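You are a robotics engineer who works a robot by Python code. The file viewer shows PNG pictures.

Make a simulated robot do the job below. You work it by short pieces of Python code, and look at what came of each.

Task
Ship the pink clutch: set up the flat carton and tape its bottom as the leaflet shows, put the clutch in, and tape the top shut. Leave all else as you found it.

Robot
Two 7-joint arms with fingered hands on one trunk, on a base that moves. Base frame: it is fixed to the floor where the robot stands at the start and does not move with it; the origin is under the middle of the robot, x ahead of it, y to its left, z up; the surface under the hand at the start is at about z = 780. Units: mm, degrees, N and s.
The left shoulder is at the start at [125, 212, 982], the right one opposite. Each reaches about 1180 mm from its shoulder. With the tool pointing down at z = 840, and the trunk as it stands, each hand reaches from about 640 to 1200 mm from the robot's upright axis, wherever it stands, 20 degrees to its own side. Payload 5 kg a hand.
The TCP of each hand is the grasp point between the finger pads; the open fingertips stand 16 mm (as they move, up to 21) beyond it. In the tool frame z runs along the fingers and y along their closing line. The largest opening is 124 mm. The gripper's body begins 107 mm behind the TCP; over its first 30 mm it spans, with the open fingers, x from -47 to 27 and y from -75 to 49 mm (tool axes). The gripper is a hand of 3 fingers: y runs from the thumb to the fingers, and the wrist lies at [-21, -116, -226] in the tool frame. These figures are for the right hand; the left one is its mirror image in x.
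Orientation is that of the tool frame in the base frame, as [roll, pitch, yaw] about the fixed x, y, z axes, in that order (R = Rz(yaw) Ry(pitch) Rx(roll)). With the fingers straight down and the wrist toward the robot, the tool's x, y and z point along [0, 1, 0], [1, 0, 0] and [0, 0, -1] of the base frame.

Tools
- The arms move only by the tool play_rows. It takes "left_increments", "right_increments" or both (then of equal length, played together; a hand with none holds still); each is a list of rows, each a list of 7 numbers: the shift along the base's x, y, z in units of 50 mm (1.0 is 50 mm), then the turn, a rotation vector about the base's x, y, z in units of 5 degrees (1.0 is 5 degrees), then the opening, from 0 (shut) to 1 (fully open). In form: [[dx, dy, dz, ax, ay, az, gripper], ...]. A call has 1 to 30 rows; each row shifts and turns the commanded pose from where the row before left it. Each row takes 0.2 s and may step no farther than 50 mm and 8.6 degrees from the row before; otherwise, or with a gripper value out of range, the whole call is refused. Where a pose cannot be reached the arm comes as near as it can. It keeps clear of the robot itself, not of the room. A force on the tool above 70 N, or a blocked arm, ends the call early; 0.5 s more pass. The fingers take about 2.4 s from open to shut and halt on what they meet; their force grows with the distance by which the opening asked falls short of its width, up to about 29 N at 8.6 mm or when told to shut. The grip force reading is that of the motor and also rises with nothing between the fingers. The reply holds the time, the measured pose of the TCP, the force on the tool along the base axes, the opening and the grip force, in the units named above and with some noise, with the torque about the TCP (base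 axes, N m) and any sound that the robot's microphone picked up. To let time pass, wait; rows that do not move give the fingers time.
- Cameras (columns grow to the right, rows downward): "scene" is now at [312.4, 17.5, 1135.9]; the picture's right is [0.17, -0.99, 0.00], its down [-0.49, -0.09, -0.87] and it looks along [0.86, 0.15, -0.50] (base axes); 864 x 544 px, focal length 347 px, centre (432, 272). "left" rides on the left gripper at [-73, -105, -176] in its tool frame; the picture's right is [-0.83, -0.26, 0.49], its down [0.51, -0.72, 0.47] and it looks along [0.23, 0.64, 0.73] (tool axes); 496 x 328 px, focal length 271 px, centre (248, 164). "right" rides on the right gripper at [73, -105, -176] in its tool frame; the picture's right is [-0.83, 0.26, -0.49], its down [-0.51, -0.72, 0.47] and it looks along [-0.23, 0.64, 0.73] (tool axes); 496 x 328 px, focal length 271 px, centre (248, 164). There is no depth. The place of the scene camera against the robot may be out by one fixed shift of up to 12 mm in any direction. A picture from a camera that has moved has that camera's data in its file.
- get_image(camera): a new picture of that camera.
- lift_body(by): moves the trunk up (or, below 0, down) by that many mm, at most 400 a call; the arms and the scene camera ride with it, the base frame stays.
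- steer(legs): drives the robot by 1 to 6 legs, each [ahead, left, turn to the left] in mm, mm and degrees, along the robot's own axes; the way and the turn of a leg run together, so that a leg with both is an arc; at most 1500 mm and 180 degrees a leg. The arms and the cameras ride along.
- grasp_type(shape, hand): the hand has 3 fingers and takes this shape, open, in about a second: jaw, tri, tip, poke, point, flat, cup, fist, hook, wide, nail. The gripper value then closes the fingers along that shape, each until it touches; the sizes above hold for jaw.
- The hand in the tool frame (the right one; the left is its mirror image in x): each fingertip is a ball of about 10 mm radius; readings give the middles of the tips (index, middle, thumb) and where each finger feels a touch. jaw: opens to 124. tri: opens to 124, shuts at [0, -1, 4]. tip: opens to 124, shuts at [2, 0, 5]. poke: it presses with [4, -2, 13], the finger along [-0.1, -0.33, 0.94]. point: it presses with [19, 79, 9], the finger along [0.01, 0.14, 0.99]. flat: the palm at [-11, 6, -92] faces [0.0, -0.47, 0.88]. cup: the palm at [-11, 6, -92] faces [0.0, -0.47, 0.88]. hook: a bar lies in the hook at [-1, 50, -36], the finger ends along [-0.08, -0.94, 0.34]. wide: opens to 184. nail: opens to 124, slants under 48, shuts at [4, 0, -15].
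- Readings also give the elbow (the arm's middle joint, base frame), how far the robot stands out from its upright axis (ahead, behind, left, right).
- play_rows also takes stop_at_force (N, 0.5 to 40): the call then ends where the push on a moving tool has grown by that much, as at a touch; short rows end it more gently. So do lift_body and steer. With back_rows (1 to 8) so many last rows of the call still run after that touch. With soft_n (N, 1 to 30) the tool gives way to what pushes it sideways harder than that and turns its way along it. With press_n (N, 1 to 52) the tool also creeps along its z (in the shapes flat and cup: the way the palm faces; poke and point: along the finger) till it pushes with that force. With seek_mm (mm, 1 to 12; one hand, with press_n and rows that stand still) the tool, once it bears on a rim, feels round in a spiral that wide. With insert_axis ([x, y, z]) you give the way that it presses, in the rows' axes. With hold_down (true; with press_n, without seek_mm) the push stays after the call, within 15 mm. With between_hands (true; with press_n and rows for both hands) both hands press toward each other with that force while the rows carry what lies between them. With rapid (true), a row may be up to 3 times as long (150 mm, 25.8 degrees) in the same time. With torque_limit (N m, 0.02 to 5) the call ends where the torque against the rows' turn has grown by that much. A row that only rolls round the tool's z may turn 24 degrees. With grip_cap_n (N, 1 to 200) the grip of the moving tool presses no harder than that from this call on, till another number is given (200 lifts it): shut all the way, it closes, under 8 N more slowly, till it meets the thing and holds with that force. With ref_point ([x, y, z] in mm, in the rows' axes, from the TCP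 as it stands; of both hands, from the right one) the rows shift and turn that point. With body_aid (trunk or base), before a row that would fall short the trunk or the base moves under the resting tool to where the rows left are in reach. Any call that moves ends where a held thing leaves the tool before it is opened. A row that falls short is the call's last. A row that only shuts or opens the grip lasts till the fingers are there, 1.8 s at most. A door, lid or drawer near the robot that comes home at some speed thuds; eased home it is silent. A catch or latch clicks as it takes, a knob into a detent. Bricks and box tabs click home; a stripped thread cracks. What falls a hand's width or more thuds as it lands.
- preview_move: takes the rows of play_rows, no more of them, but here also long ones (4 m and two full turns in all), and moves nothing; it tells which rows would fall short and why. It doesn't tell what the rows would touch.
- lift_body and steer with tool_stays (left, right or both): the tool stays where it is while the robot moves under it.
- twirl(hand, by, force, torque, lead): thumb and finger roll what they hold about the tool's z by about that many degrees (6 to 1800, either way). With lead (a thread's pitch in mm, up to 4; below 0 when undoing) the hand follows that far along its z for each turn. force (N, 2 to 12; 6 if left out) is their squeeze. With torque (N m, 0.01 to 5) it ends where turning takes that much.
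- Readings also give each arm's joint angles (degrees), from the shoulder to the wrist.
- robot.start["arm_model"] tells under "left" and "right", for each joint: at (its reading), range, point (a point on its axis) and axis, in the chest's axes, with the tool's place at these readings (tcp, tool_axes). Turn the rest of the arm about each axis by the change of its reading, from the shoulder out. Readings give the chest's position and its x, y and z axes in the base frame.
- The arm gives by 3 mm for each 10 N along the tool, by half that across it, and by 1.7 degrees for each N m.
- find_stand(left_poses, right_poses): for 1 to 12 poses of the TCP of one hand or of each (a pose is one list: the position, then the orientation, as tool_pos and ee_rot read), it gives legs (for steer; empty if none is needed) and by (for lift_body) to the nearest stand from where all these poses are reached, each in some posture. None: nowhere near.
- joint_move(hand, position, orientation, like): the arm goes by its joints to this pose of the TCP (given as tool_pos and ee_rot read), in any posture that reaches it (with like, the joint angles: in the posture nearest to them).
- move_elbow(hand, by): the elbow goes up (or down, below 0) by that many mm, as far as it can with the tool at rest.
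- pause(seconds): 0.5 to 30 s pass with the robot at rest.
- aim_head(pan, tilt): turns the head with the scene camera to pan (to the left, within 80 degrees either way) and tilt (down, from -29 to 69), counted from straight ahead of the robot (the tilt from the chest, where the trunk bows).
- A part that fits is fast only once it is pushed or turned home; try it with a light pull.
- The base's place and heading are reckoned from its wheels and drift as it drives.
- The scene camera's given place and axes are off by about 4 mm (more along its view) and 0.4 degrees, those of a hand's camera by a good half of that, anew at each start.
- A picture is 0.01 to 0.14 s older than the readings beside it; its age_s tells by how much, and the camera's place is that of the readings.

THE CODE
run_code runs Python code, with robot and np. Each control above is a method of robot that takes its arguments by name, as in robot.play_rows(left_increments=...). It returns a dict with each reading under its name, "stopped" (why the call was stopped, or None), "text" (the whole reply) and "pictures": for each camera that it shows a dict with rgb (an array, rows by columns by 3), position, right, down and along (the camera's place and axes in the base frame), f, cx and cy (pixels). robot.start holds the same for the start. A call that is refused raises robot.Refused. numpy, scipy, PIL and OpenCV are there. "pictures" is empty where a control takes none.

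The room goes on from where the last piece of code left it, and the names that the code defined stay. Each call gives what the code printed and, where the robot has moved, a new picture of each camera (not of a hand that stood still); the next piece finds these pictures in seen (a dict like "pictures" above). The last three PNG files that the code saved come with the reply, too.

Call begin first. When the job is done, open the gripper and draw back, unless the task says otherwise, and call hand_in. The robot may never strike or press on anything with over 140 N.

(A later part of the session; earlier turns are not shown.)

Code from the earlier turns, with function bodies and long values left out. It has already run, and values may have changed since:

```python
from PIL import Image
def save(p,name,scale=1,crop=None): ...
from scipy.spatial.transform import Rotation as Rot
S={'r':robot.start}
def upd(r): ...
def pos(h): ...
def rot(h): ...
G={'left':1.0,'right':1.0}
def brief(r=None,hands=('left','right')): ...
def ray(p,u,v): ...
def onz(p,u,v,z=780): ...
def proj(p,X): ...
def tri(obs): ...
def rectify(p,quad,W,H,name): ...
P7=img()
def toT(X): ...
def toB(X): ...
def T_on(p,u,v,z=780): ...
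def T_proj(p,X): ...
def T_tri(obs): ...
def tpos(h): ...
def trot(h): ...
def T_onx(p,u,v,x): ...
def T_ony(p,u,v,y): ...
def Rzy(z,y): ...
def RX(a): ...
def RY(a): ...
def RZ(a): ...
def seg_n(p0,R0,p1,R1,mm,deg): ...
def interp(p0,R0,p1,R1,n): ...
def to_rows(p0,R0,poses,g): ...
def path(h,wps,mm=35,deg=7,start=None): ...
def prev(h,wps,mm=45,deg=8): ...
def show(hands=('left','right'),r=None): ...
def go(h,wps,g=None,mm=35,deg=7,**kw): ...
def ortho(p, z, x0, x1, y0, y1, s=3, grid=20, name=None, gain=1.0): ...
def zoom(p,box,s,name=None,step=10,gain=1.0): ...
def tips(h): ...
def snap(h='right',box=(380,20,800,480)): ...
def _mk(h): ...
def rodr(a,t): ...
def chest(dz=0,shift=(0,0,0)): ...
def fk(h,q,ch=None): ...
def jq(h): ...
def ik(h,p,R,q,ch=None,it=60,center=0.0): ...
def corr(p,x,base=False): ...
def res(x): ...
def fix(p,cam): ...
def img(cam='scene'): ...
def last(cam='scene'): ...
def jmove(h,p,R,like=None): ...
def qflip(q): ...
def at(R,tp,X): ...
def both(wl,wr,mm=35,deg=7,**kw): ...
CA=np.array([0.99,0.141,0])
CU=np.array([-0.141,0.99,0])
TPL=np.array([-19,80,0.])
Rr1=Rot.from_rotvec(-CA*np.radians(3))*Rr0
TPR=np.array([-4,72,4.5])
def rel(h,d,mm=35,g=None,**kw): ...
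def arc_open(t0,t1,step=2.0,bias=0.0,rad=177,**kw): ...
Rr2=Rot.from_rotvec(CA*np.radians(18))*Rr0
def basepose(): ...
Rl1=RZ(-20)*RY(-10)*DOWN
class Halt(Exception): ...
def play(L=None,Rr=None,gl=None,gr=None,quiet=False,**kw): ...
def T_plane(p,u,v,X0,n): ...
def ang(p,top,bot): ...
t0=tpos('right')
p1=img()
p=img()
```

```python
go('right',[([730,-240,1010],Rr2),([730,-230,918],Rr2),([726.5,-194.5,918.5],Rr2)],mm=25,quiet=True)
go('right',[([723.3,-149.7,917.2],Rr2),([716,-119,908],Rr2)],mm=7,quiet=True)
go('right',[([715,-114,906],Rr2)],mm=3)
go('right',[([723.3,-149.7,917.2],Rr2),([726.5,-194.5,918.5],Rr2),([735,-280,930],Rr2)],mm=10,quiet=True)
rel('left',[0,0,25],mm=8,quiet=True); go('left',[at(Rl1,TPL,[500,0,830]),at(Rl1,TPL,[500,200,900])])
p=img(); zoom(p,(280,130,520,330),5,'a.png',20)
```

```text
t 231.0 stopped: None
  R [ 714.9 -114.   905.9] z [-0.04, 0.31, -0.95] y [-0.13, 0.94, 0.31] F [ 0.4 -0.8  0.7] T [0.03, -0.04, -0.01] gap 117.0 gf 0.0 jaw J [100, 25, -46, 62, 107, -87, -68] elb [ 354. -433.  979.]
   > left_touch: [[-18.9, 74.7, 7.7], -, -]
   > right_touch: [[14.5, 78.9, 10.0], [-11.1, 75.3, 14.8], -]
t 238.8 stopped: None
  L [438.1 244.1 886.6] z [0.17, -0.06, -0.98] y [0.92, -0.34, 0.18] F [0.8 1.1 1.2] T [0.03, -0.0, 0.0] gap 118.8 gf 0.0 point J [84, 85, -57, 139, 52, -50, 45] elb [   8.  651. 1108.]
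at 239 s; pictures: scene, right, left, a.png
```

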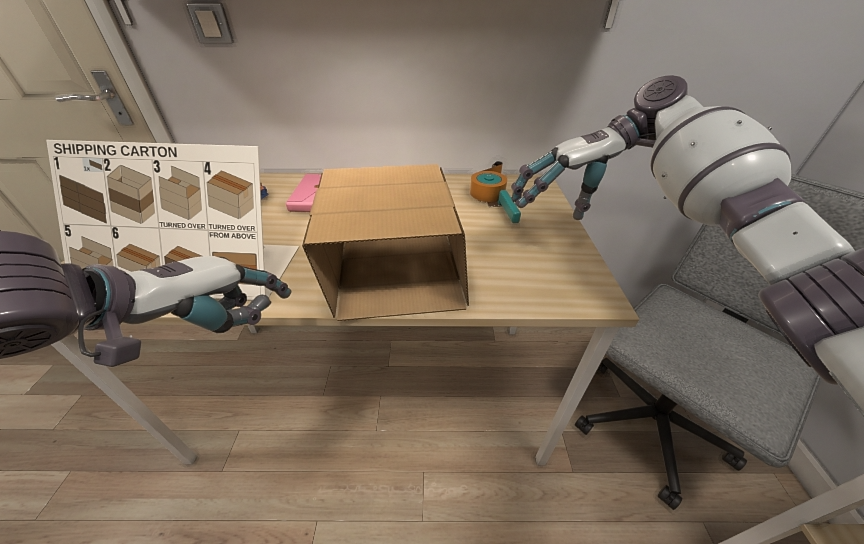

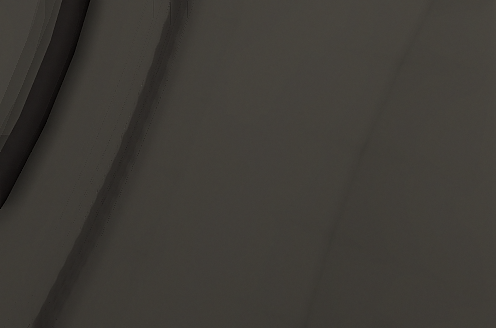

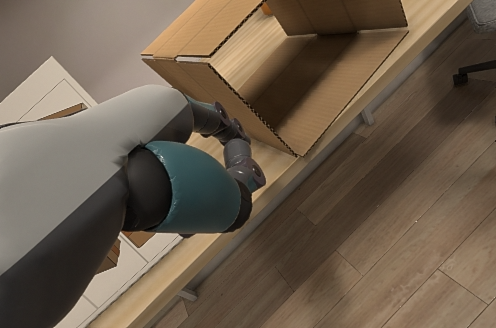

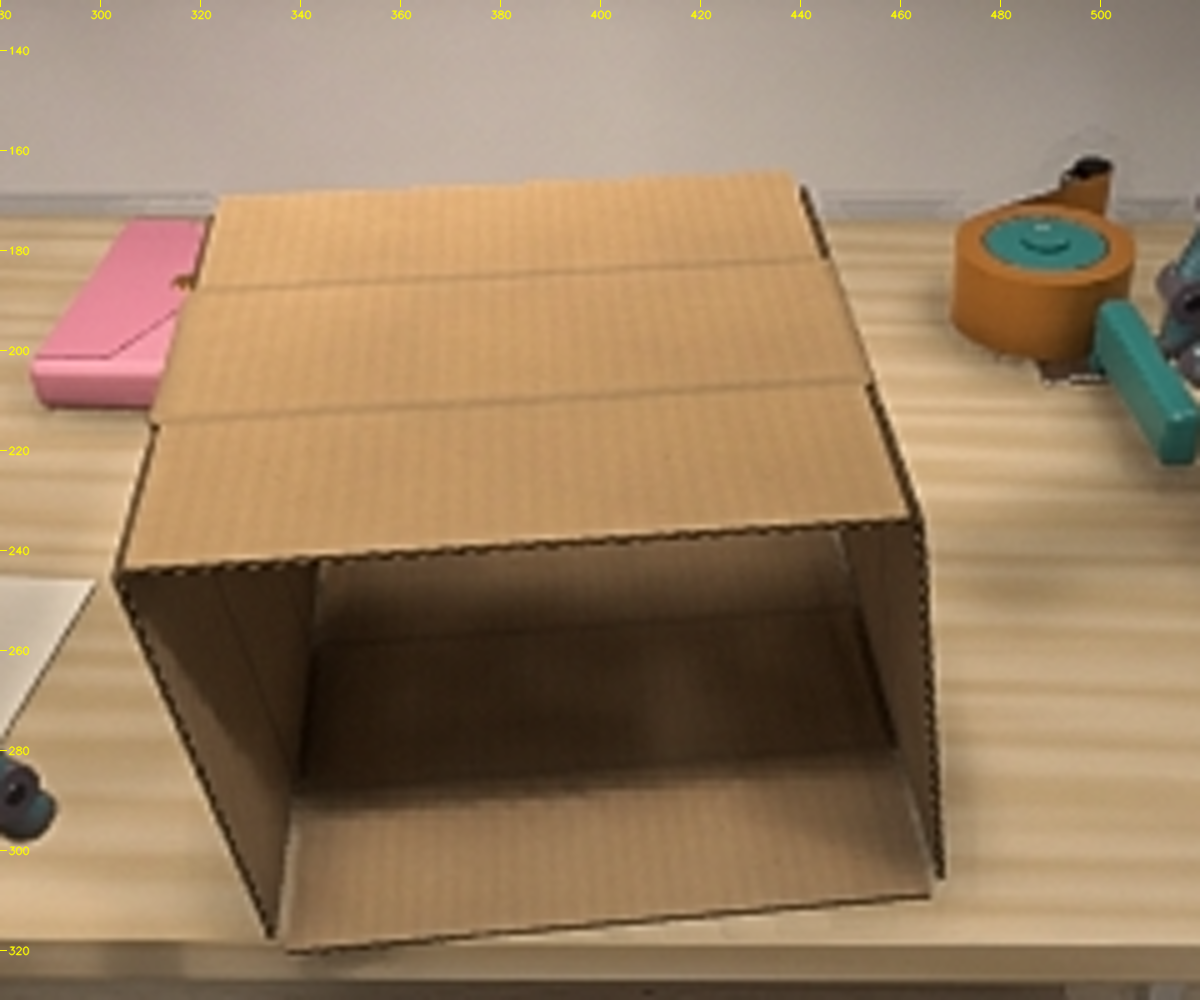

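```python
def sim(h,poses,q=None,ch=None,every=0,center=0.05):
    q=jq(h) if q is None else q;ch=ch or chest();Q=[];worst=0
    for i,(p,R) in enumerate(poses):
        q,e1,e2,pts=ik(h,p,R,q,ch,it=16,center=center);Q.append(q);worst=max(worst,e1,e2*3)
        if every and (i%every==0 or i==len(poses)-1): print(i,q.round(),'err %.0f %.0f'%(e1,e2),'elb',pts[3].round(),'wr',pts[5].round())
    return np.array(Q),worst
def prevd(h,poses):
    r=robot.preview_move(**{h+'_increments':to_rows(tpos(h),trot(h),poses,G[h])}); print(h,r['text'].split('\n')[0:-1])
for n,t,b in (('R',(464,235.5),(468.3,305.5)),('L',(303.5,245.5),(334.5,317.5))): ang(p,t,b)
gR=np.array([583,-110,872.])+10*CU+52*CA; gL=np.array([546.5,147.5,872.])+10*CU+52*CA
RgR=Rzy(CA,CU);RgL=Rzy(CA,-CU)
ctr=(gR+gL)/2+CA*85; print(gR,gL,ctr)
def carry(c0,poses0,wps,mm=20,deg=5):
    # rigid motion of both hands; wps: (centre, Rot relative to the start)
    cs=path(None,wps,mm,deg,start=(np.array(c0,float),Rot.identity()))
    return [[(c+R.apply(p-c0),R*R0) for c,R in cs] for p,R0 in poses0]
Rup=Rot.from_rotvec(CU*np.radians(90))
wps=[(ctr+[0,0,60],Rot.identity()),([730,0,965],Rot.from_rotvec(CU*np.radians(40))),([740,-20,945],Rup),([740,-20,925],Rup)]
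cl,cr=carry(ctr,[(gL,RgL),(gR,RgR)],wps)
pl=path('left',[(gL-CA*110+[0,0,10],RgL),(gL,RgL)]);pr=path('right',[([600,-300,930],RZ(0)*Rot.from_rotvec(CU*np.radians(45))*RgR),(gR-CA*110+[0,0,10],RgR),(gR,RgR)])
sim('left',pl+cl,every=6);sim('right',pr+cr,every=6)
```

```text
[580.4 -91.2 957. ] [ 583.1 -110.8  786.9] 96.62618566968297
[543.7 166.  960.6] [546.3 147.9 789. ] 96.07900445101129
[633.1 -92.8 872. ] [596.6 164.7 872. ] [699.  48. 872.]
0 [ 83.  84. -58. 140.  45. -51.  44.] err 0 0 elb [  13.  645. 1102.] wr [ 292.  302. 1082.]
6 [ 82.  78. -68. 144.   4. -51.  33.] err 14 1 elb [  49.  633. 1059.] wr [ 262.  247. 1014.]
12 [ 76.  74. -76. 142. -37. -45.  20.] err 0 0 elb [  59.  622. 1020.] wr [240. 227. 930.]
18 [ 78.  66. -72. 125. -46. -31.  20.] err 0 0 elb [102. 597. 987.] wr [357. 248. 893.]
24 [103.  68. -80. 129.   7. -33.  -6.] err 0 0 elb [ 142.  602. 1069.] wr [ 385.  232. 1045.]
30 [123.  58. -82. 114.  72. -45. -33.] err 0 0 elb [ 223.  559. 1142.] wr [ 494.  212. 1198.]
36 [122.  44. -74.  87. 102. -68. -45.] err 0 0 elb [ 305.  483. 1140.] wr [ 643.  221. 1256.]
40 [120.  36. -70.  70. 109. -80. -48.] err 0 0 elb [ 347.  425. 1124.] wr [ 726.  226. 1235.]
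0 [100.  37. -43.  62. 109. -93. -78.] err 0 0 elb [ 314. -518. 1003.] wr [ 737. -454. 1117.]
6 [ 75.  63. -34. 113.  93. -54. -79.] err 0 0 elb [ 117. -668.  982.] wr [ 473. -435. 1104.]
12 [ 47.  50. -31. 132.  34. -23. -69.] err 0 0 elb [  46. -604.  832.] wr [ 332. -282.  935.]
18 [ 60.  42. -41. 118.  32. -16. -72.] err 0 0 elb [ 129. -553.  818.] wr [ 426. -239.  913.]
24 [ 80.  47. -44. 119.  55. -39. -64.] err 0 0 elb [ 207. -583.  919.] wr [ 467. -259. 1075.]
30 [100.  41. -48.  99.  83. -66. -63.] err 0 0 elb [ 297. -544. 1012.] wr [ 585. -273. 1213.]
36 [115.  28. -55.  66.  99. -89. -64.] err 0 0 elb [ 374. -448. 1091.] wr [ 740. -264. 1259.]
39 [118.  22. -60.  51. 103. -95. -67.] err 0 0 elb [ 394. -401. 1112.] wr [ 796. -260. 1236.]
at 239 s; pictures: none, as the robot has not moved
```

```python
upd(robot.aim_head(pan=0,tilt=15)); p=img(); P7f=fix(P7,'scene')
Image.fromarray(np.vstack([zoom(p,(560,120,780,240),4,None,20),zoom(P7f,(620,0,840,120),4,None,20)])).save('a.png')
```

```text
at 242 s; pictures: scene, a.png
```

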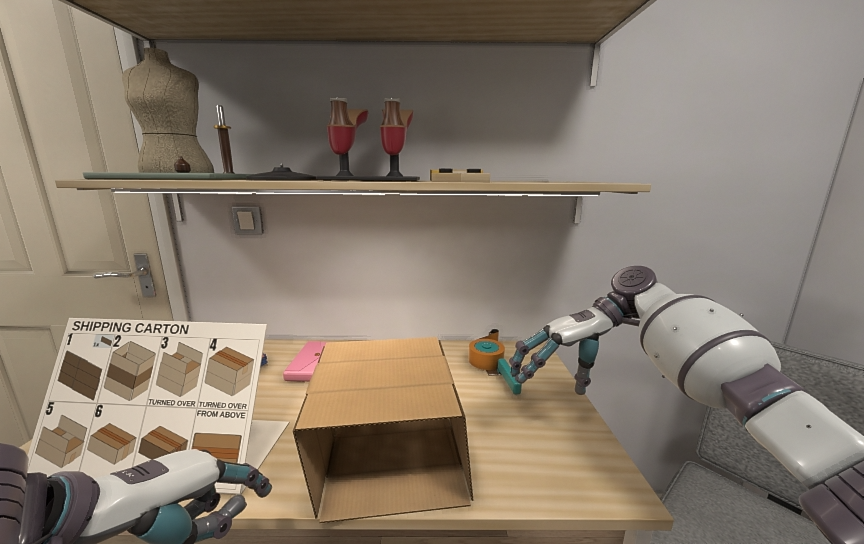

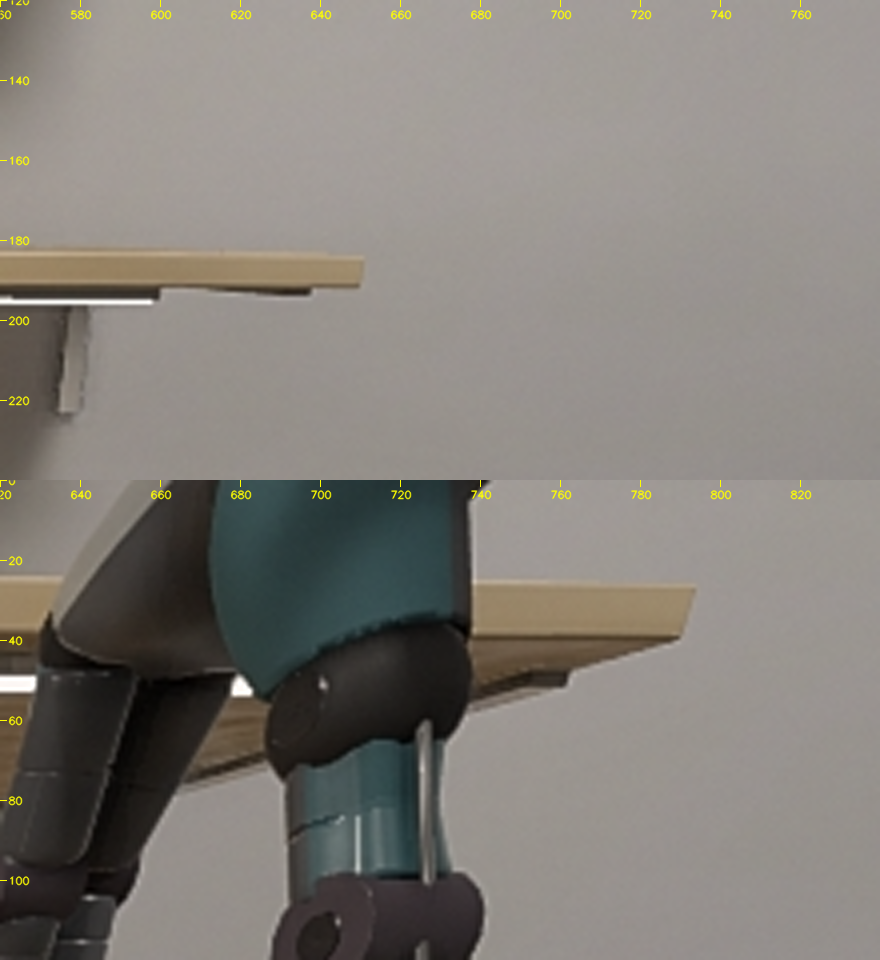

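```python
print(T_tri([(p,650,192),(P7f,790,39.5)]),T_tri([(p,651,184.3),(P7f,793.5,27)]))
upd(robot.aim_head(pan=0,tilt=36))
upd(robot.grasp_type(shape='jaw',hand='left')); G['left']=1
pit=Rot.from_rotvec(CU*np.radians(-10))
RgR=pit*Rzy(CA,CU);RgL=pit*Rzy(CA,-CU)
both([(gL-CA*110+[0,0,10],RgL),(gL-CA*95,RgL)],[([560,-300,930],Rot.from_rotvec(CU*np.radians(50))*RgR),(gR-CA*95,RgR)],gl=0.45,gr=0.45,mm=30,deg=6)
```

```text
(array([ 897.2, -516.1, 1300.3]), array([0.4, 0.7])) (array([ 899.8, -517.3, 1316.4]), array([0.2, 0.4]))
t 247.7 stopped: None
  L [446.4 227.  884.7] z [0.39, 0.12, -0.91] y [0.82, -0.49, 0.29] F [ 0.2 -0.1 -0.8] T [-0.05, 0.0, 0.0] gap 63.7 gf 1.8 jaw J [81, 82, -59, 144, 29, -54, 44] elb [  23.  643. 1088.]
  R [ 698.  -284.6  928.3] z [0.14, 0.27, -0.95] y [-0.16, 0.96, 0.24] F [-0.2 -1.   0.1] T [0.05, -0.0, 0.02] gap 62.3 gf 10.1 jaw J [96, 40, -42, 70, 108, -89, -78] elb [ 289. -541.  995.]
   > left hand out of reach, approached as far as the arm can: row 4 (row 4: joint 4 at its end (1 is at the shoulder); short by 3.0 mm and 3.0 degrees)
Traceback (most recent call last):
  File "code45", line 6, in <module>
    both([(gL-CA*110+[0,0,10],RgL),(gL-CA*95,RgL)],[([560,-300,930],Rot.from_rotvec(CU*np.radians(50))*RgR),(gR-CA*95,RgR)],gl=0.45,gr=0.45,mm=30,deg=6)
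    ~~~~^^^^^^^^^^^^^^^^^^^^^^^^^^^^^^^^^^^^^^^^^^^^^^^^^^^^^^^^^^^^^^^^^^^^^^^^^^^^^^^^^^^^^^^^^^^^^^^^^^^^^^^^^^^^^^^^^^^^^^^^^^^^^^^^^^^^^^^^^^^^^^^^
  File "code19", line 8, in both
    return play(L=L,Rr=Rr,**kw)
  File "code35", line 16, in play
    if bad: show(hs); raise Halt(r['stopped'] or 'out of reach')
                      ^^^^^^^^^^^^^^^^^^^^^^^^^^^^^^^^^^^^^^^^^^
Halt: out of reach
at 248 s; pictures: scene, right, left
```

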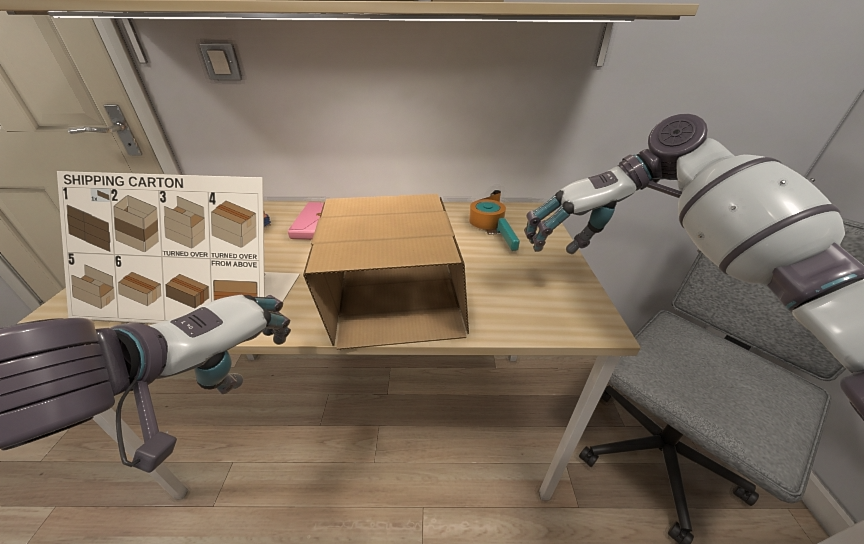

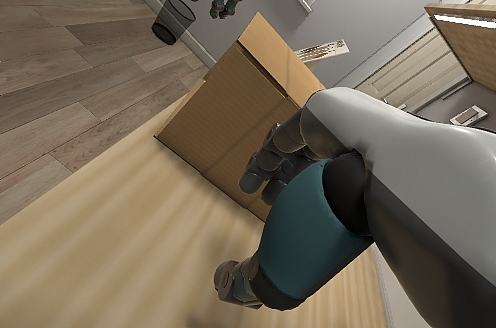

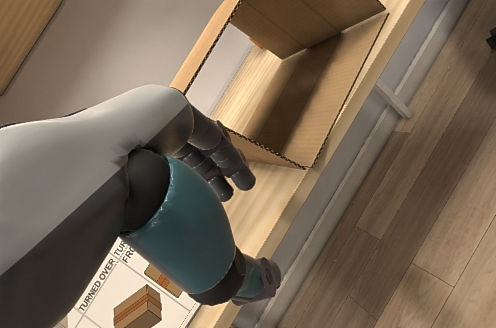

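```python
both([([490,215,890],trot('left')),([505,170,880],RgL),(gL-CA*85,RgL)],[([640,-290,935],trot('right')),([540,-250,910],Rot.from_rotvec(CU*np.radians(20))*RgR),(gR-CA*95,RgR)],gl=0.45,gr=0.45,mm=30,deg=6)
```

```text
t 252.8 stopped: None
  L [512.3 155.1 871. ] z [0.97, 0.14, 0.17] y [0.14, -0.99, 0.01] F [-0.4 -0.4  0.2] T [-0.0, -0.03, -0.01] gap 56.4 gf 0.1 jaw J [68, 69, -74, 132, -68, -41, 26] elb [ 63. 608. 976.]
  R [ 539.7 -106.4  874.7] z [0.97, 0.14, 0.17] y [-0.14, 0.99, 0.0] F [-0.2 -0.4 -0.6] T [0.0, 0.03, -0.01] gap 56.2 gf 0.0 jaw J [40, 40, -30, 126, 42, -7, -98] elb [  12. -548.  765.]
at 253 s; pictures: scene, right, left
```

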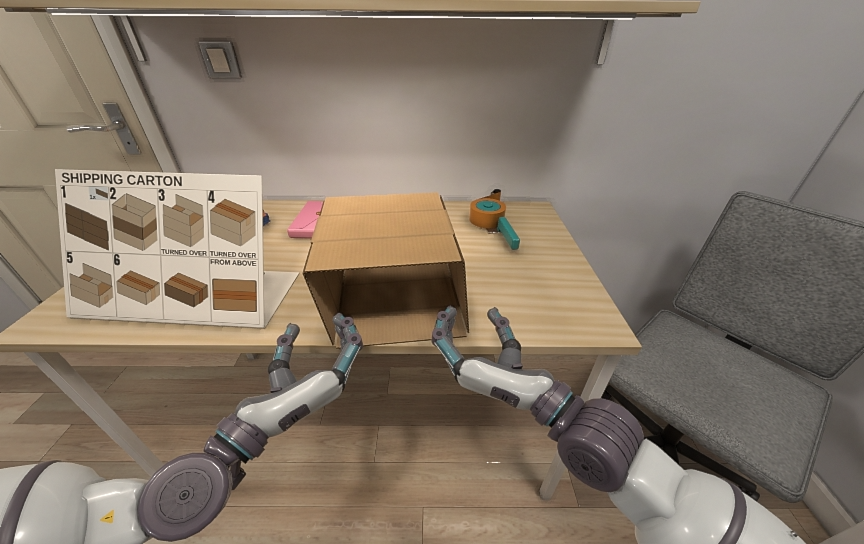

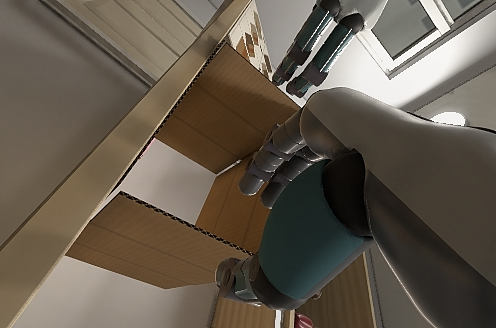

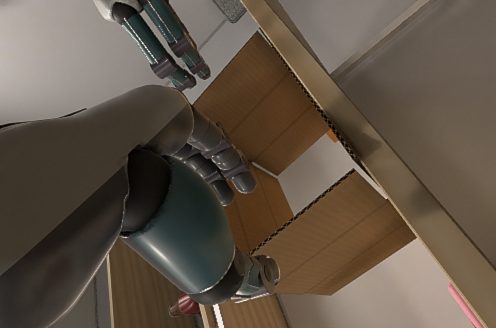

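```python
both([(gL,RgL)],[(gR,RgR)],mm=15,stop_at_force=5)
def grip(gl=None,gr=None,n=6,**kw):
    L=[(tpos('left'),trot('left'))]*n if gl is not None else None
    Rr=[(tpos('right'),trot('right'))]*n if gr is not None else None
    return play(L=L,Rr=Rr,gl=gl,gr=gr,**kw)
grip(0,0,n=4,grip_cap_n=20)
```

```text
t 257.0 stopped: None
  L [596.  163.4 872.1] z [0.97, 0.14, 0.18] y [0.14, -0.99, -0.0] F [0.7 0.1 0.4] T [-0.0, 0.01, -0.01] gap 56.4 gf 0.2 jaw J [73, 64, -71, 122, -67, -34, 29] elb [ 96. 591. 962.]
  R [633.9 -94.1 870.8] z [0.97, 0.14, 0.17] y [-0.14, 0.99, 0.01] F [-0.2  1.  -0.4] T [0.02, 0.01, -0.03] gap 56.2 gf 0.0 jaw J [55, 40, -40, 113, 44, -3, -95] elb [ 104. -534.  790.]
t 260.6 stopped: None
  L [595.5 163.3 872.6] z [0.97, 0.14, 0.18] y [0.14, -0.99, -0.0] F [-0.9 -1.1  1.1] T [-0.04, -0.04, -0.05] gap 0.0 gf 20.1 jaw J [73, 64, -71, 122, -67, -34, 29] elb [ 96. 589. 963.]
  R [633.5 -94.1 871. ] z [0.97, 0.14, 0.17] y [-0.15, 0.99, 0.0] F [ 0.3 -0.5  0.9] T [-0.02, -0.02, 0.04] gap 2.5 gf 20.1 jaw J [55, 40, -40, 113, 44, -3, -95] elb [ 102. -537.  793.]
   > left_mean force: [-0.21, -0.27, 0.27]
   > left_touch: [[-9.3, -0.4, 5.0], [14.4, -1.9, 3.9], [0.1, -3.8, 3.9]]
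   > right_mean force: [0.03, 0.04, 0.05]
   > right_touch: [[8.0, -0.1, 4.4], [-15.6, 0.5, 3.7], [0.5, -3.7, 3.1]]
at 261 s; pictures: scene, right, left
```

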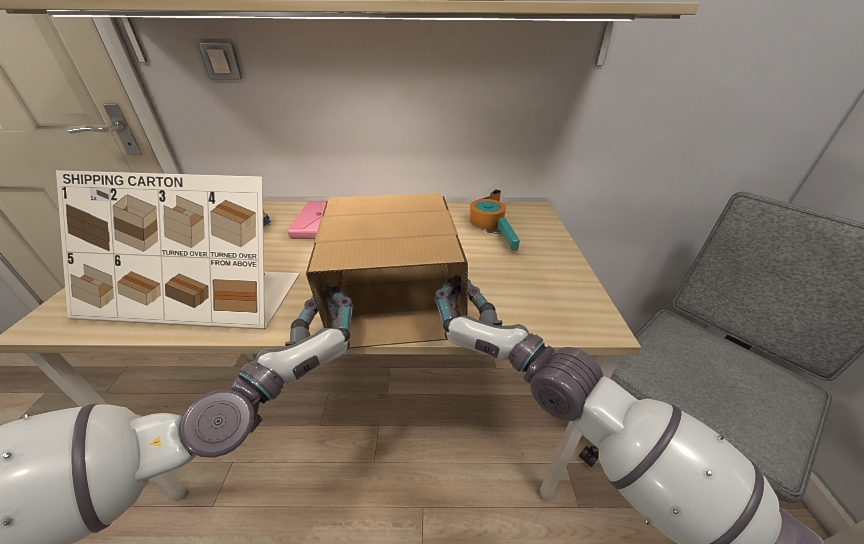

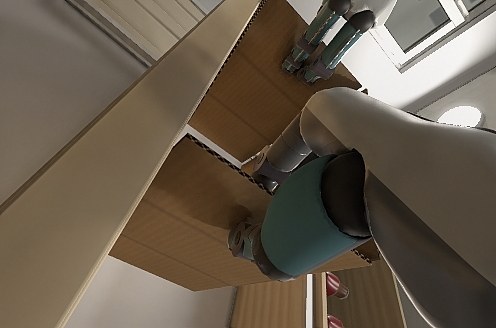

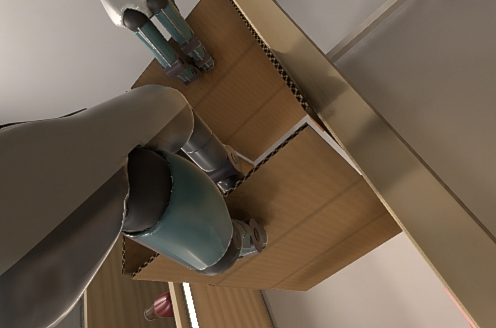

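```python
pl0=(tpos('left'),trot('left'));pr0=(tpos('right'),trot('right'))
ctr=(pl0[0]+pr0[0])/2+CA*85
wps=[(ctr+[0,0,70],Rot.identity()),([720,10,975],RZ(3)*Rot.from_rotvec(CU*np.radians(35)))]
cl,cr=carry(ctr,[pl0,pr0],wps,mm=12,deg=4)
play(L=cl,Rr=cr)
```

```text
t 264.2 stopped: None
  L [ 626.7  123.6 1023.6] z [0.89, 0.17, -0.42] y [0.19, -0.98, 0.0] F [-0.4  0.6 -0.7] T [-0.04, 0.07, -0.04] gap 0.0 gf 20.0 jaw J [118, 63, -84, 127, 33, -41, -13] elb [ 189.  583. 1117.]
  R [ 674.5 -128.8 1020. ] z [0.89, 0.17, -0.42] y [-0.19, 0.98, 0.0] F [ 0.1 -0.7 -0.8] T [0.01, 0.08, -0.04] gap 2.7 gf 19.9 jaw J [79, 38, -30, 113, 68, -55, -77] elb [ 238. -533.  890.]
   > left_touch: [[-8.6, -0.1, 4.8], [15.1, -0.9, 4.6], [0.8, -4.3, 2.9]]
   > right_touch: [[6.7, -0.7, 3.8], [-14.7, -0.3, 2.3], [-0.5, -3.7, 2.8]]
at 264 s; pictures: scene, right, left
```

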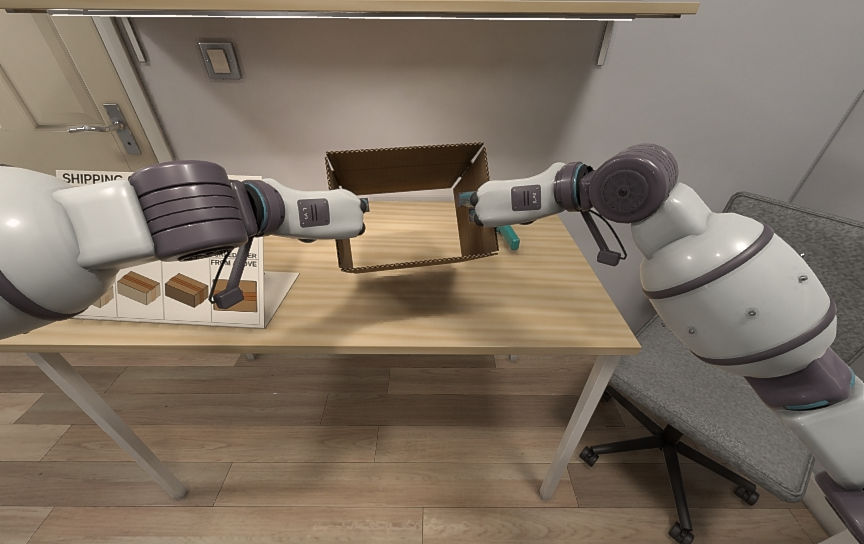

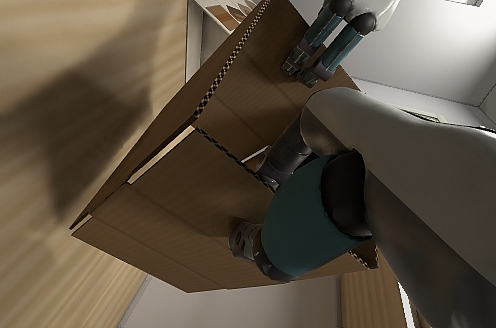

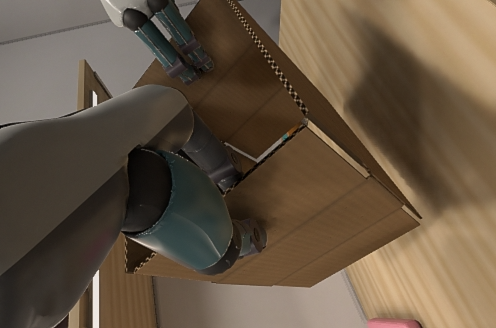

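```python
c1,R1=wps[-1]
Rf=RZ(8)*Rot.from_rotvec(CU*np.radians(90))
cs=path(None,[([725,-30,960],RZ(6)*Rot.from_rotvec(CU*np.radians(70))),([730,-40,935],Rf)],12,4,start=(np.array(c1,float),R1))
cl,cr=[[(c+R.apply(p-ctr),R*R0) for c,R in cs] for p,R0 in (pl0,pr0)]
play(L=cl,Rr=cr)
p=img(); zoom(p,(280,110,580,340),4,'a.png',20)
```

```text
t 267.8 stopped: None
  L [ 694.3   84.2 1021.7] z [0.17, 0.04, -0.98] y [0.27, -0.96, 0.01] F [ 0.2  0.2 -0.8] T [-0.09, -0.01, -0.01] gap 0.0 gf 20.5 jaw J [126, 43, -82, 88, 103, -63, -34] elb [ 311.  473. 1170.]
  R [ 767.5 -165.5 1022.2] z [0.16, 0.05, -0.99] y [-0.27, 0.96, 0.01] F [-0.2  1.1 -0.9] T [0.03, -0.02, -0.07] gap 1.3 gf 20.4 jaw J [111, 20, -42, 54, 90, -100, -77] elb [ 388. -393. 1076.]
   > left_touch: [[-8.2, 0.0, 5.5], [14.7, -1.4, 4.8], [0.6, -3.7, 3.0]]
   > right_touch: [[9.1, -1.0, 4.6], [-15.7, 0.2, 3.7], [-0.3, -3.5, 2.7]]
at 268 s; pictures: scene, right, left, a.png
```

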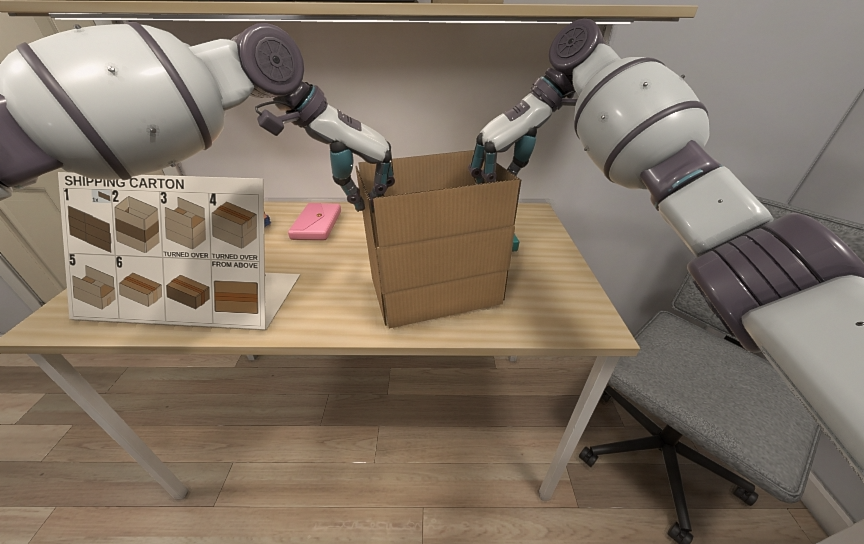

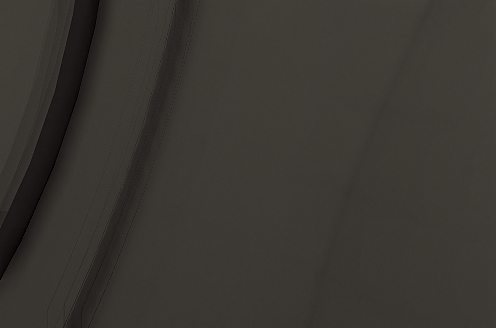

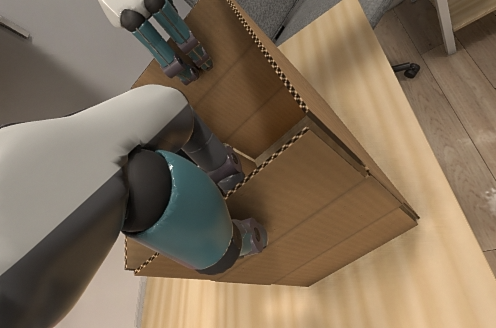

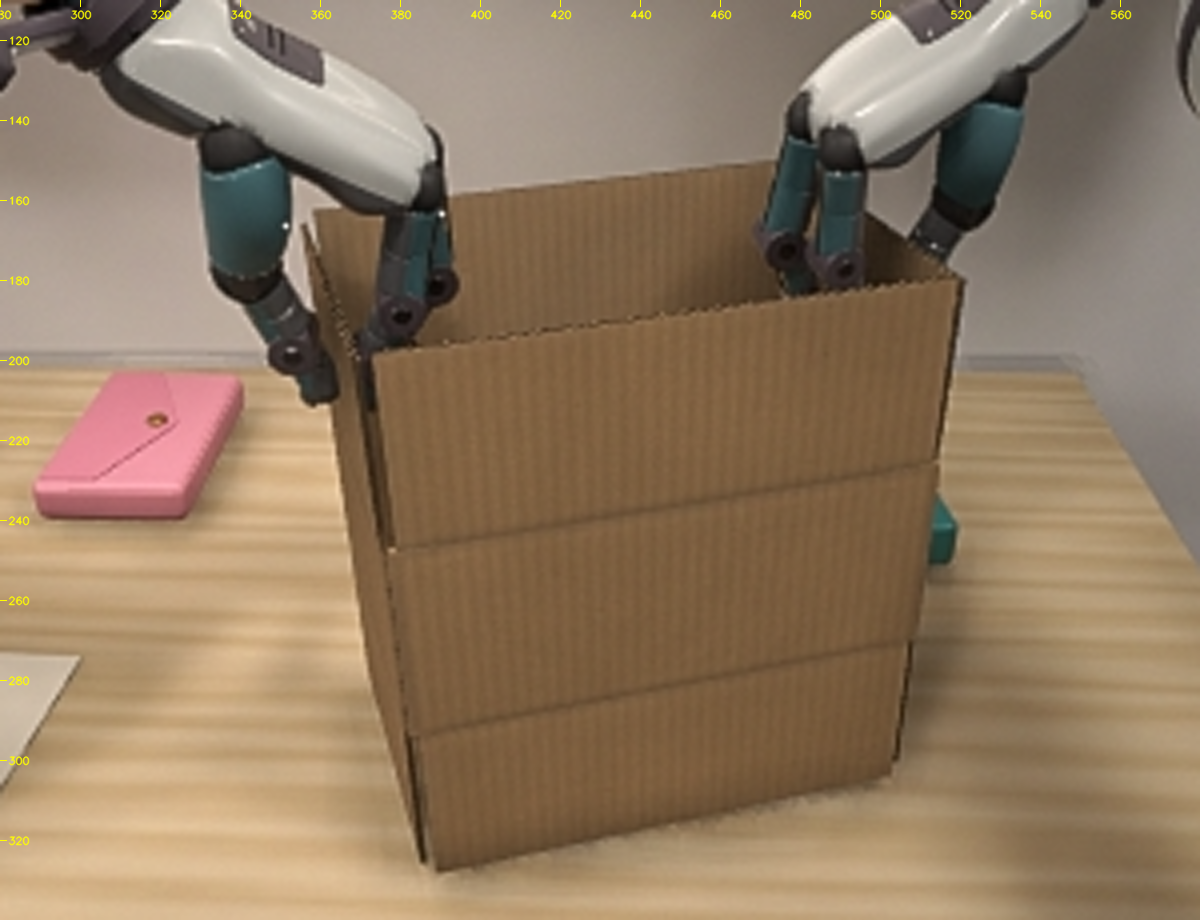

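```python
def rel2(d,mm=10,**kw):
    return both([(tpos('left')+np.array(d,float),None)],[(tpos('right')+np.array(d,float),None)],mm=mm,**kw)
rel2([0,0,-30],mm=2,stop_at_force=2.0)
grip(0.4,0.4,n=3)
```

```text
t 269.2 stopped: stopped in row 4 (left hand): the force on the tool changed by as much as was asked; the commanded pose now lies on the row's line, as far along as the tool got
  L [ 693.4   84.8 1017.6] z [0.18, 0.05, -0.98] y [0.28, -0.96, -0.0] F [ 0.3 -1.4 -1.3] T [-0.05, -0.08, 0.06] gap 0.0 gf 19.3 jaw J [126, 43, -82, 88, 102, -63, -34] elb [ 311.  474. 1166.]
  R [ 766.9 -165.6 1015.4] z [0.16, 0.05, -0.99] y [-0.27, 0.96, 0.01] F [-0.2 -0.1 -1.1] T [0.06, -0.03, -0.07] gap 1.0 gf 20.6 jaw J [111, 21, -42, 54, 89, -100, -77] elb [ 389. -395. 1074.]
   > left_touch: [[-11.3, -1.3, 4.8], [15.0, -1.9, 3.9], [-0.8, -4.4, 2.8]]
   > right_touch: [[9.6, -0.2, 4.3], [-16.9, -0.7, 4.7], [0.2, -3.7, 2.7]]
   > stopped in row 4 (left hand): the force on the tool changed by as much as was asked; the commanded pose now lies on the row's line, as far along as the tool got
t 271.4 stopped: None
  L [ 695.7   85.9 1016.8] z [0.18, 0.05, -0.98] y [0.28, -0.96, -0.0] F [ 1.2 -0.4  0.5] T [0.03, -0.01, 0.02] gap 48.4 gf 0.0 jaw J [126, 43, -82, 88, 102, -63, -34] elb [ 311.  474. 1166.]
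  R [ 766.8 -165.9 1015.7] z [0.16, 0.05, -0.99] y [-0.27, 0.96, 0.01] F [-0.5 -0.1  0.5] T [-0.0, 0.01, 0.02] gap 48.5 gf 0.1 jaw J [111, 21, -42, 54, 89, -100, -77] elb [ 389. -397. 1072.]
   > left_mean force: [-0.06, -0.26, 0.11]
   > right_mean force: [0.06, 0.33, -0.17]
at 271 s; pictures: scene, right, left
```

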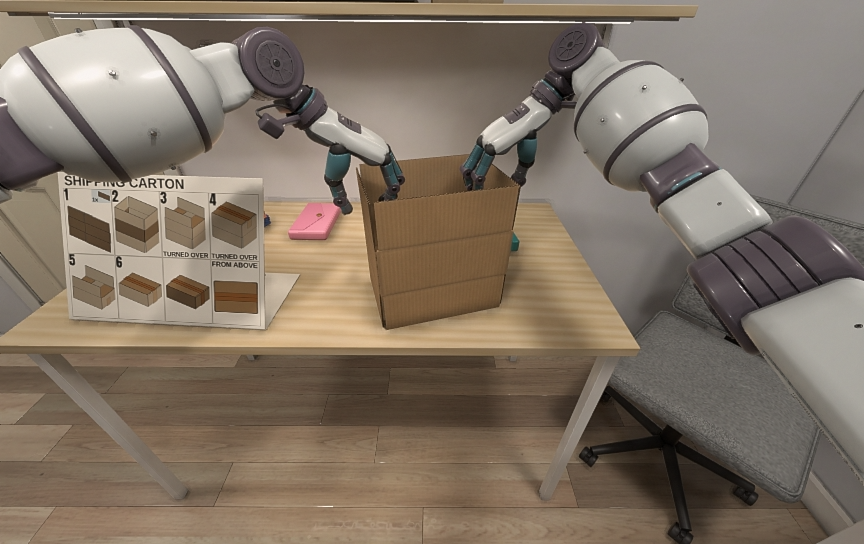

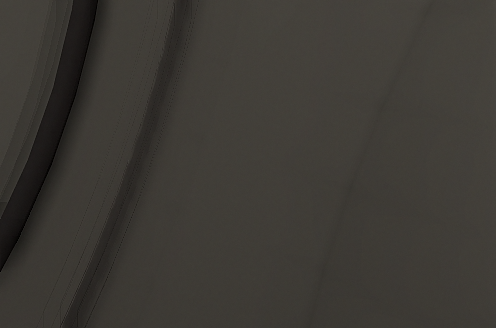

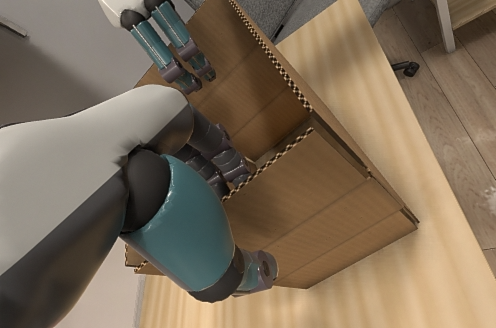

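```python
rel2([0,0,68],mm=15,quiet=True)
BU=RZ(16).apply([0,1,0])
both([(tpos('left')+BU*100,None)],[(tpos('right')-BU*100,None)],gl=1,gr=1,mm=20)
p=img(); zoom(p,(330,130,550,340),5,'a.png',10)
```

```text
t 274.5 stopped: None
  L [ 666.5  183.3 1085.6] z [0.18, 0.05, -0.98] y [0.28, -0.96, 0.0] F [ 0.5  0.5 -0.4] T [0.03, 0.03, -0.02] gap 117.7 gf 0.1 jaw J [127, 51, -77, 89, 107, -71, -39] elb [ 262.  523. 1183.]
  R [ 794.7 -262.3 1085.3] z [0.16, 0.05, -0.99] y [-0.28, 0.96, 0.01] F [ 0.1 -0.1 -0.2] T [-0.02, 0.01, 0.01] gap 123.8 gf 0.1 jaw J [120, 20, -42, 36, 88, -107, -89] elb [ 397. -392. 1157.]
at 275 s; pictures: scene, right, left, a.png
```

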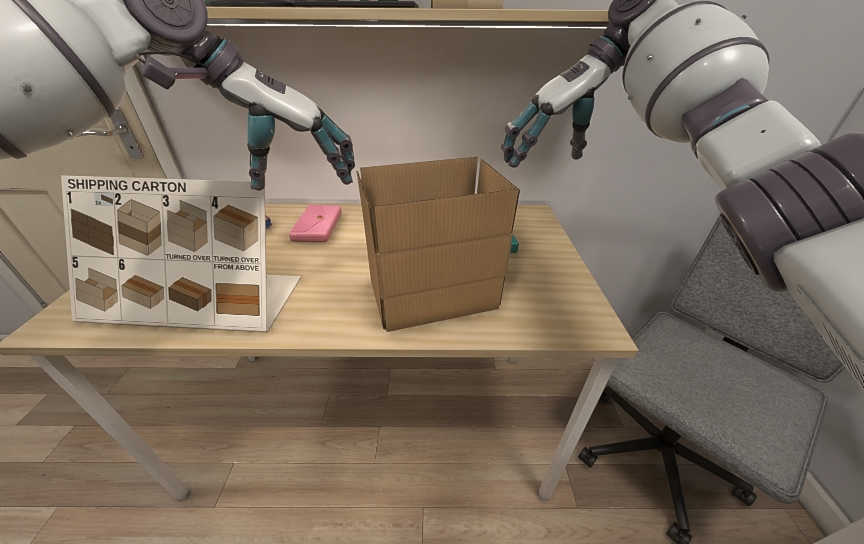

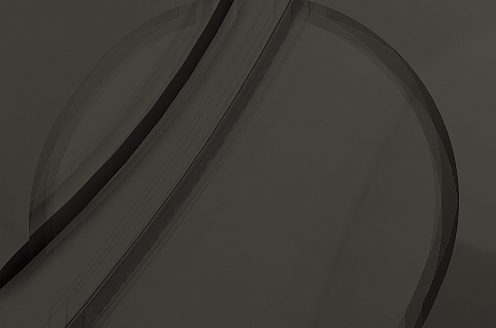

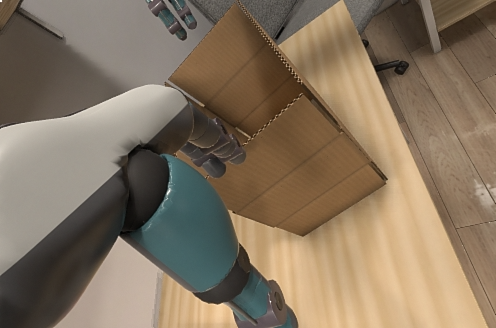

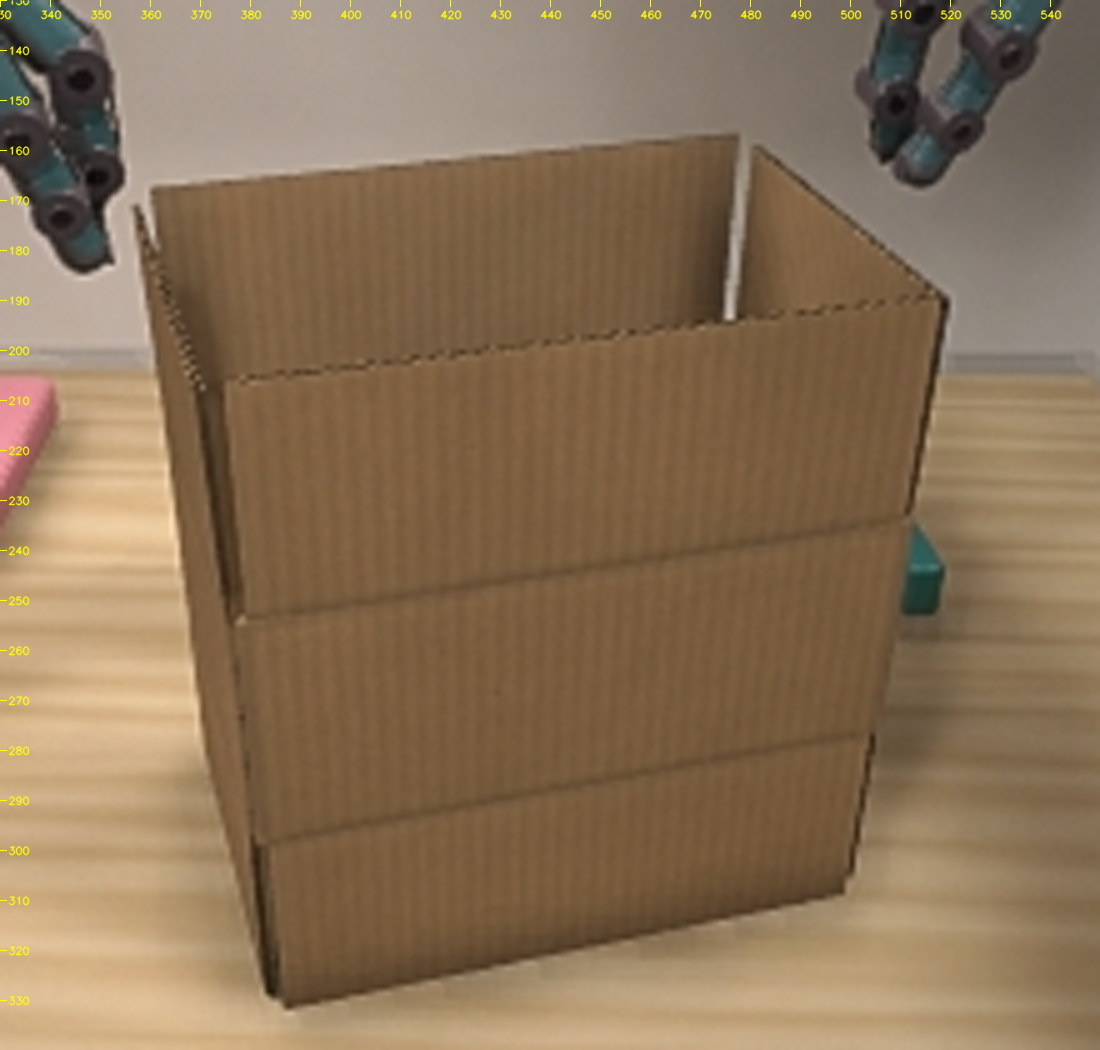

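```python
a=T_on(p,387,331.5,779.5);b=T_on(p,499,308.3,779.5);print(a,b,np.linalg.norm(a-b),np.degrees(np.arctan2(*(b-a)[:2]*[1,-1])))
n=np.cross(a-b,[0,0,1]);n/=np.linalg.norm(n)
for uv in ((375,206.3),(517,189),(378.5,253.5),(511.5,233),(383,298.3),(504,276.5)): print(T_plane(p,*uv,a,n))
zt=T_plane(p,375,206.3,a,n)[2]
for uv in ((360,167.5),(477.7,157)): print('far',T_on(p,*uv,zt))
for uv in ((357,171),(370.5,207.5),(480.5,159),(519.5,189.5)): print('short',T_on(p,*uv,zt-3.5))
```

```text
[602.1  54.5 779.5] [ 675.8 -187.8  779.5] 253.23754351679898 16.920725574553785
[ 602.5   53.1 1061.6]
[ 675.2 -185.6 1061.5]
[601.9  55.3 972.5]
[ 676.1 -188.6  972.6]
[601.8  55.6 870.1]
[ 675.7 -187.5  868.8]
far [ 776.4  107.2 1061.6]
far [ 845.2 -133.6 1061.6]
short [ 766.5  111.9 1058.1]
short [ 605.3   61.1 1058.1]
short [ 843.  -139.6 1058.1]
short [ 681.3 -191.7 1058.1]
at 275 s; pictures: none, as the robot has not moved
```

```python
BC=np.array([724.8,-39.7,0]);BU=RZ(16.7).apply([0,1,0]);BA=RZ(16.7).apply([1,0,0]);EZ=np.array([0,0,1.])
TPLj=np.array([4,72,4.5])
def ballpos(hinge,inw,al,r=62,off=12.5):
    a=np.radians(al); d=EZ*np.cos(a)+inw*np.sin(a); n=-inw*np.cos(a)+EZ*np.sin(a)
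    return hinge+d*r+n*off
hL=BC+BU*131+EZ*969;hR=BC-BU*131+EZ*969
RL=RZ(16.7)*RY(-8)*Rzy([0,0,-1],[0,-1,0]);RR=RZ(16.7)*RY(-8)*Rzy([0,0,-1],[0,1,0])
both([at(RL,TPLj,ballpos(hL,-BU,0,off=25))],[at(RR,TPR,ballpos(hR,BU,0,off=25))],mm=15,quiet=True)
def foldpair(a0,a1,step=4,r=62,**kw):
    als=np.linspace(a0,a1,int(abs(a1-a0)/step)+1)
    return play(L=[at(RL,TPLj,ballpos(hL,-BU,a,r)) for a in als],Rr=[at(RR,TPR,ballpos(hR,BU,a,r)) for a in als],**kw)
foldpair(-4,45); upd(robot.pause(seconds=1)); show()
```

```text
t 280.9 stopped: None
  L [ 669.7  122.6 1025.5] z [0.13, 0.04, -0.99] y [0.28, -0.96, 0.0] F [-1.6  3.8  1.2] T [-0.08, -0.01, -0.05] gap 116.6 gf 0.0 jaw J [124, 47, -78, 90, 104, -67, -34] elb [ 287.  500. 1156.]
  R [ 767.6 -203.9 1027.6] z [0.13, 0.04, -0.99] y [-0.29, 0.96, 0.0] F [ 2.9 -4.3  2. ] T [0.14, 0.03, -0.04] gap 123.0 gf 0.1 jaw J [112, 21, -40, 50, 88, -105, -80] elb [ 391. -399. 1084.]
   > left_touch: [[-13.8, 79.6, 11.2], -, -]
   > right_touch: [[13.8, 79.4, 10.3], -, -]
t 281.9 stopped: None
  L [ 669.9  121.3 1028.3] z [0.14, 0.03, -0.99] y [0.28, -0.96, 0.01] F [0.8 1.  3.2] T [-0.19, -0.05, -0.05] gap 116.6 gf 0.1 jaw J [124, 47, -78, 90, 104, -67, -34] elb [ 289.  498. 1155.]
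  R [ 767.1 -203.6 1027.8] z [0.13, 0.05, -0.99] y [-0.29, 0.96, 0.01] F [ 0.5 -1.3  2.5] T [0.18, 0.1, 0.04] gap 123.7 gf 0.1 jaw J [112, 21, -40, 50, 88, -105, -80] elb [ 391. -399. 1084.]
   > left_mean force: [0.33, 3.46, 2.13]
   > left_touch: [[-15.0, 77.4, 12.3], -, -]
   > right_mean force: [0.29, -3.68, 1.6]
   > right_touch: [[13.8, 82.6, 8.4], -, -]
at 282 s; pictures: scene, right, left
```

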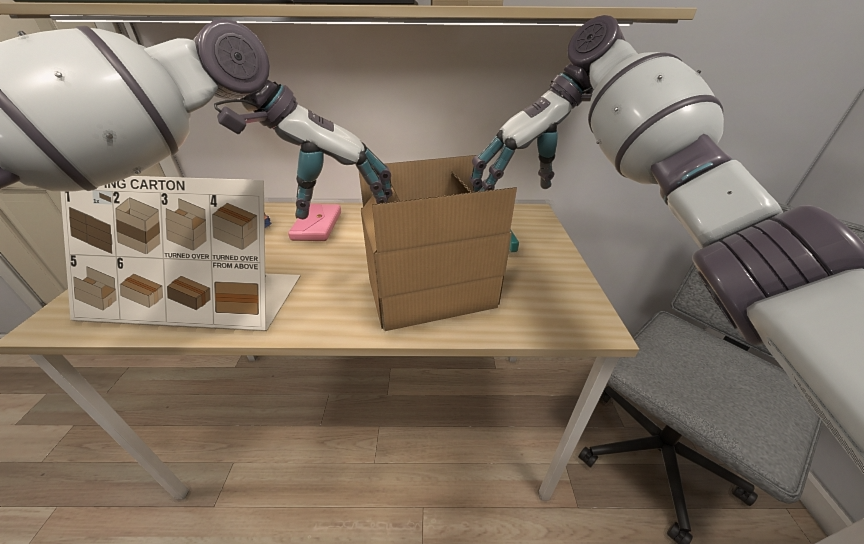

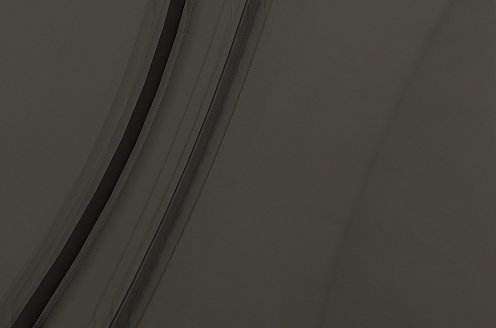

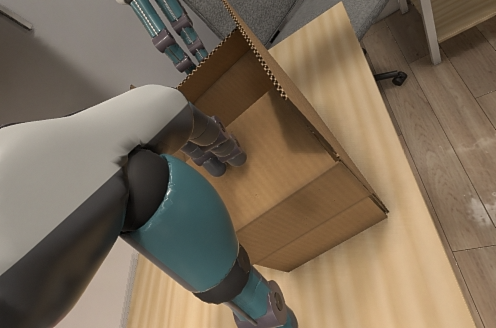

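```python
foldpair(45,90,quiet=True); upd(robot.pause(seconds=1)); show()
if max(np.linalg.norm(S['r'][h+'_force']) for h in('left','right'))<9:
    foldpair(90,112,step=3,quiet=True,stop_at_force=6); upd(robot.pause(seconds=1)); show()
```

```text
t 286.2 stopped: None
  L [679.3  91.1 984.6] z [0.13, 0.04, -0.99] y [0.29, -0.96, -0.0] F [ 0.3 -0.3  2.3] T [-0.19, -0.05, -0.01] gap 123.4 gf 0.2 jaw J [122, 44, -80, 90, 101, -63, -32] elb [ 306.  484. 1138.]
  R [ 762.3 -173.2  986.5] z [0.13, 0.04, -0.99] y [-0.29, 0.96, 0.0] F [-0.8 -1.1  2.6] T [0.15, 0.11, 0.06] gap 120.4 gf 0.1 jaw J [109, 20, -42, 54, 88, -101, -79] elb [ 388. -398. 1054.]
   > left_mean force: [-0.01, 0.96, 2.76]
   > left_touch: [[-10.7, 69.0, 12.6], [10.2, 76.0, 16.0], -]
   > right_mean force: [0.17, -0.55, 3.38]
   > right_touch: [[12.5, 69.0, 14.6], -, -]
t 289.3 stopped: None
  L [682.   93.7 959.8] z [0.13, 0.04, -0.99] y [0.29, -0.96, -0.0] F [ 0.8 -1.2  3.1] T [-0.22, -0.0, 0.06] gap 120.8 gf 0.1 jaw J [121, 45, -81, 90, 101, -62, -34] elb [ 304.  485. 1133.]
  R [ 760.2 -174.8  959.9] z [0.13, 0.04, -0.99] y [-0.29, 0.96, 0.0] F [-1.  -0.3  3.1] T [0.16, 0.09, 0.02] gap 116.0 gf 0.1 jaw J [107, 21, -41, 55, 88, -100, -80] elb [ 380. -402. 1038.]
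   > left_mean force: [0.04, -0.29, 3.12]
   > left_touch: [[-10.5, 68.2, 11.5], -, -]
   > right_mean force: [-0.47, 0.72, 3.67]
   > right_touch: [[9.2, 58.1, 12.9], -, -]
at 289 s; pictures: scene, right, left
```

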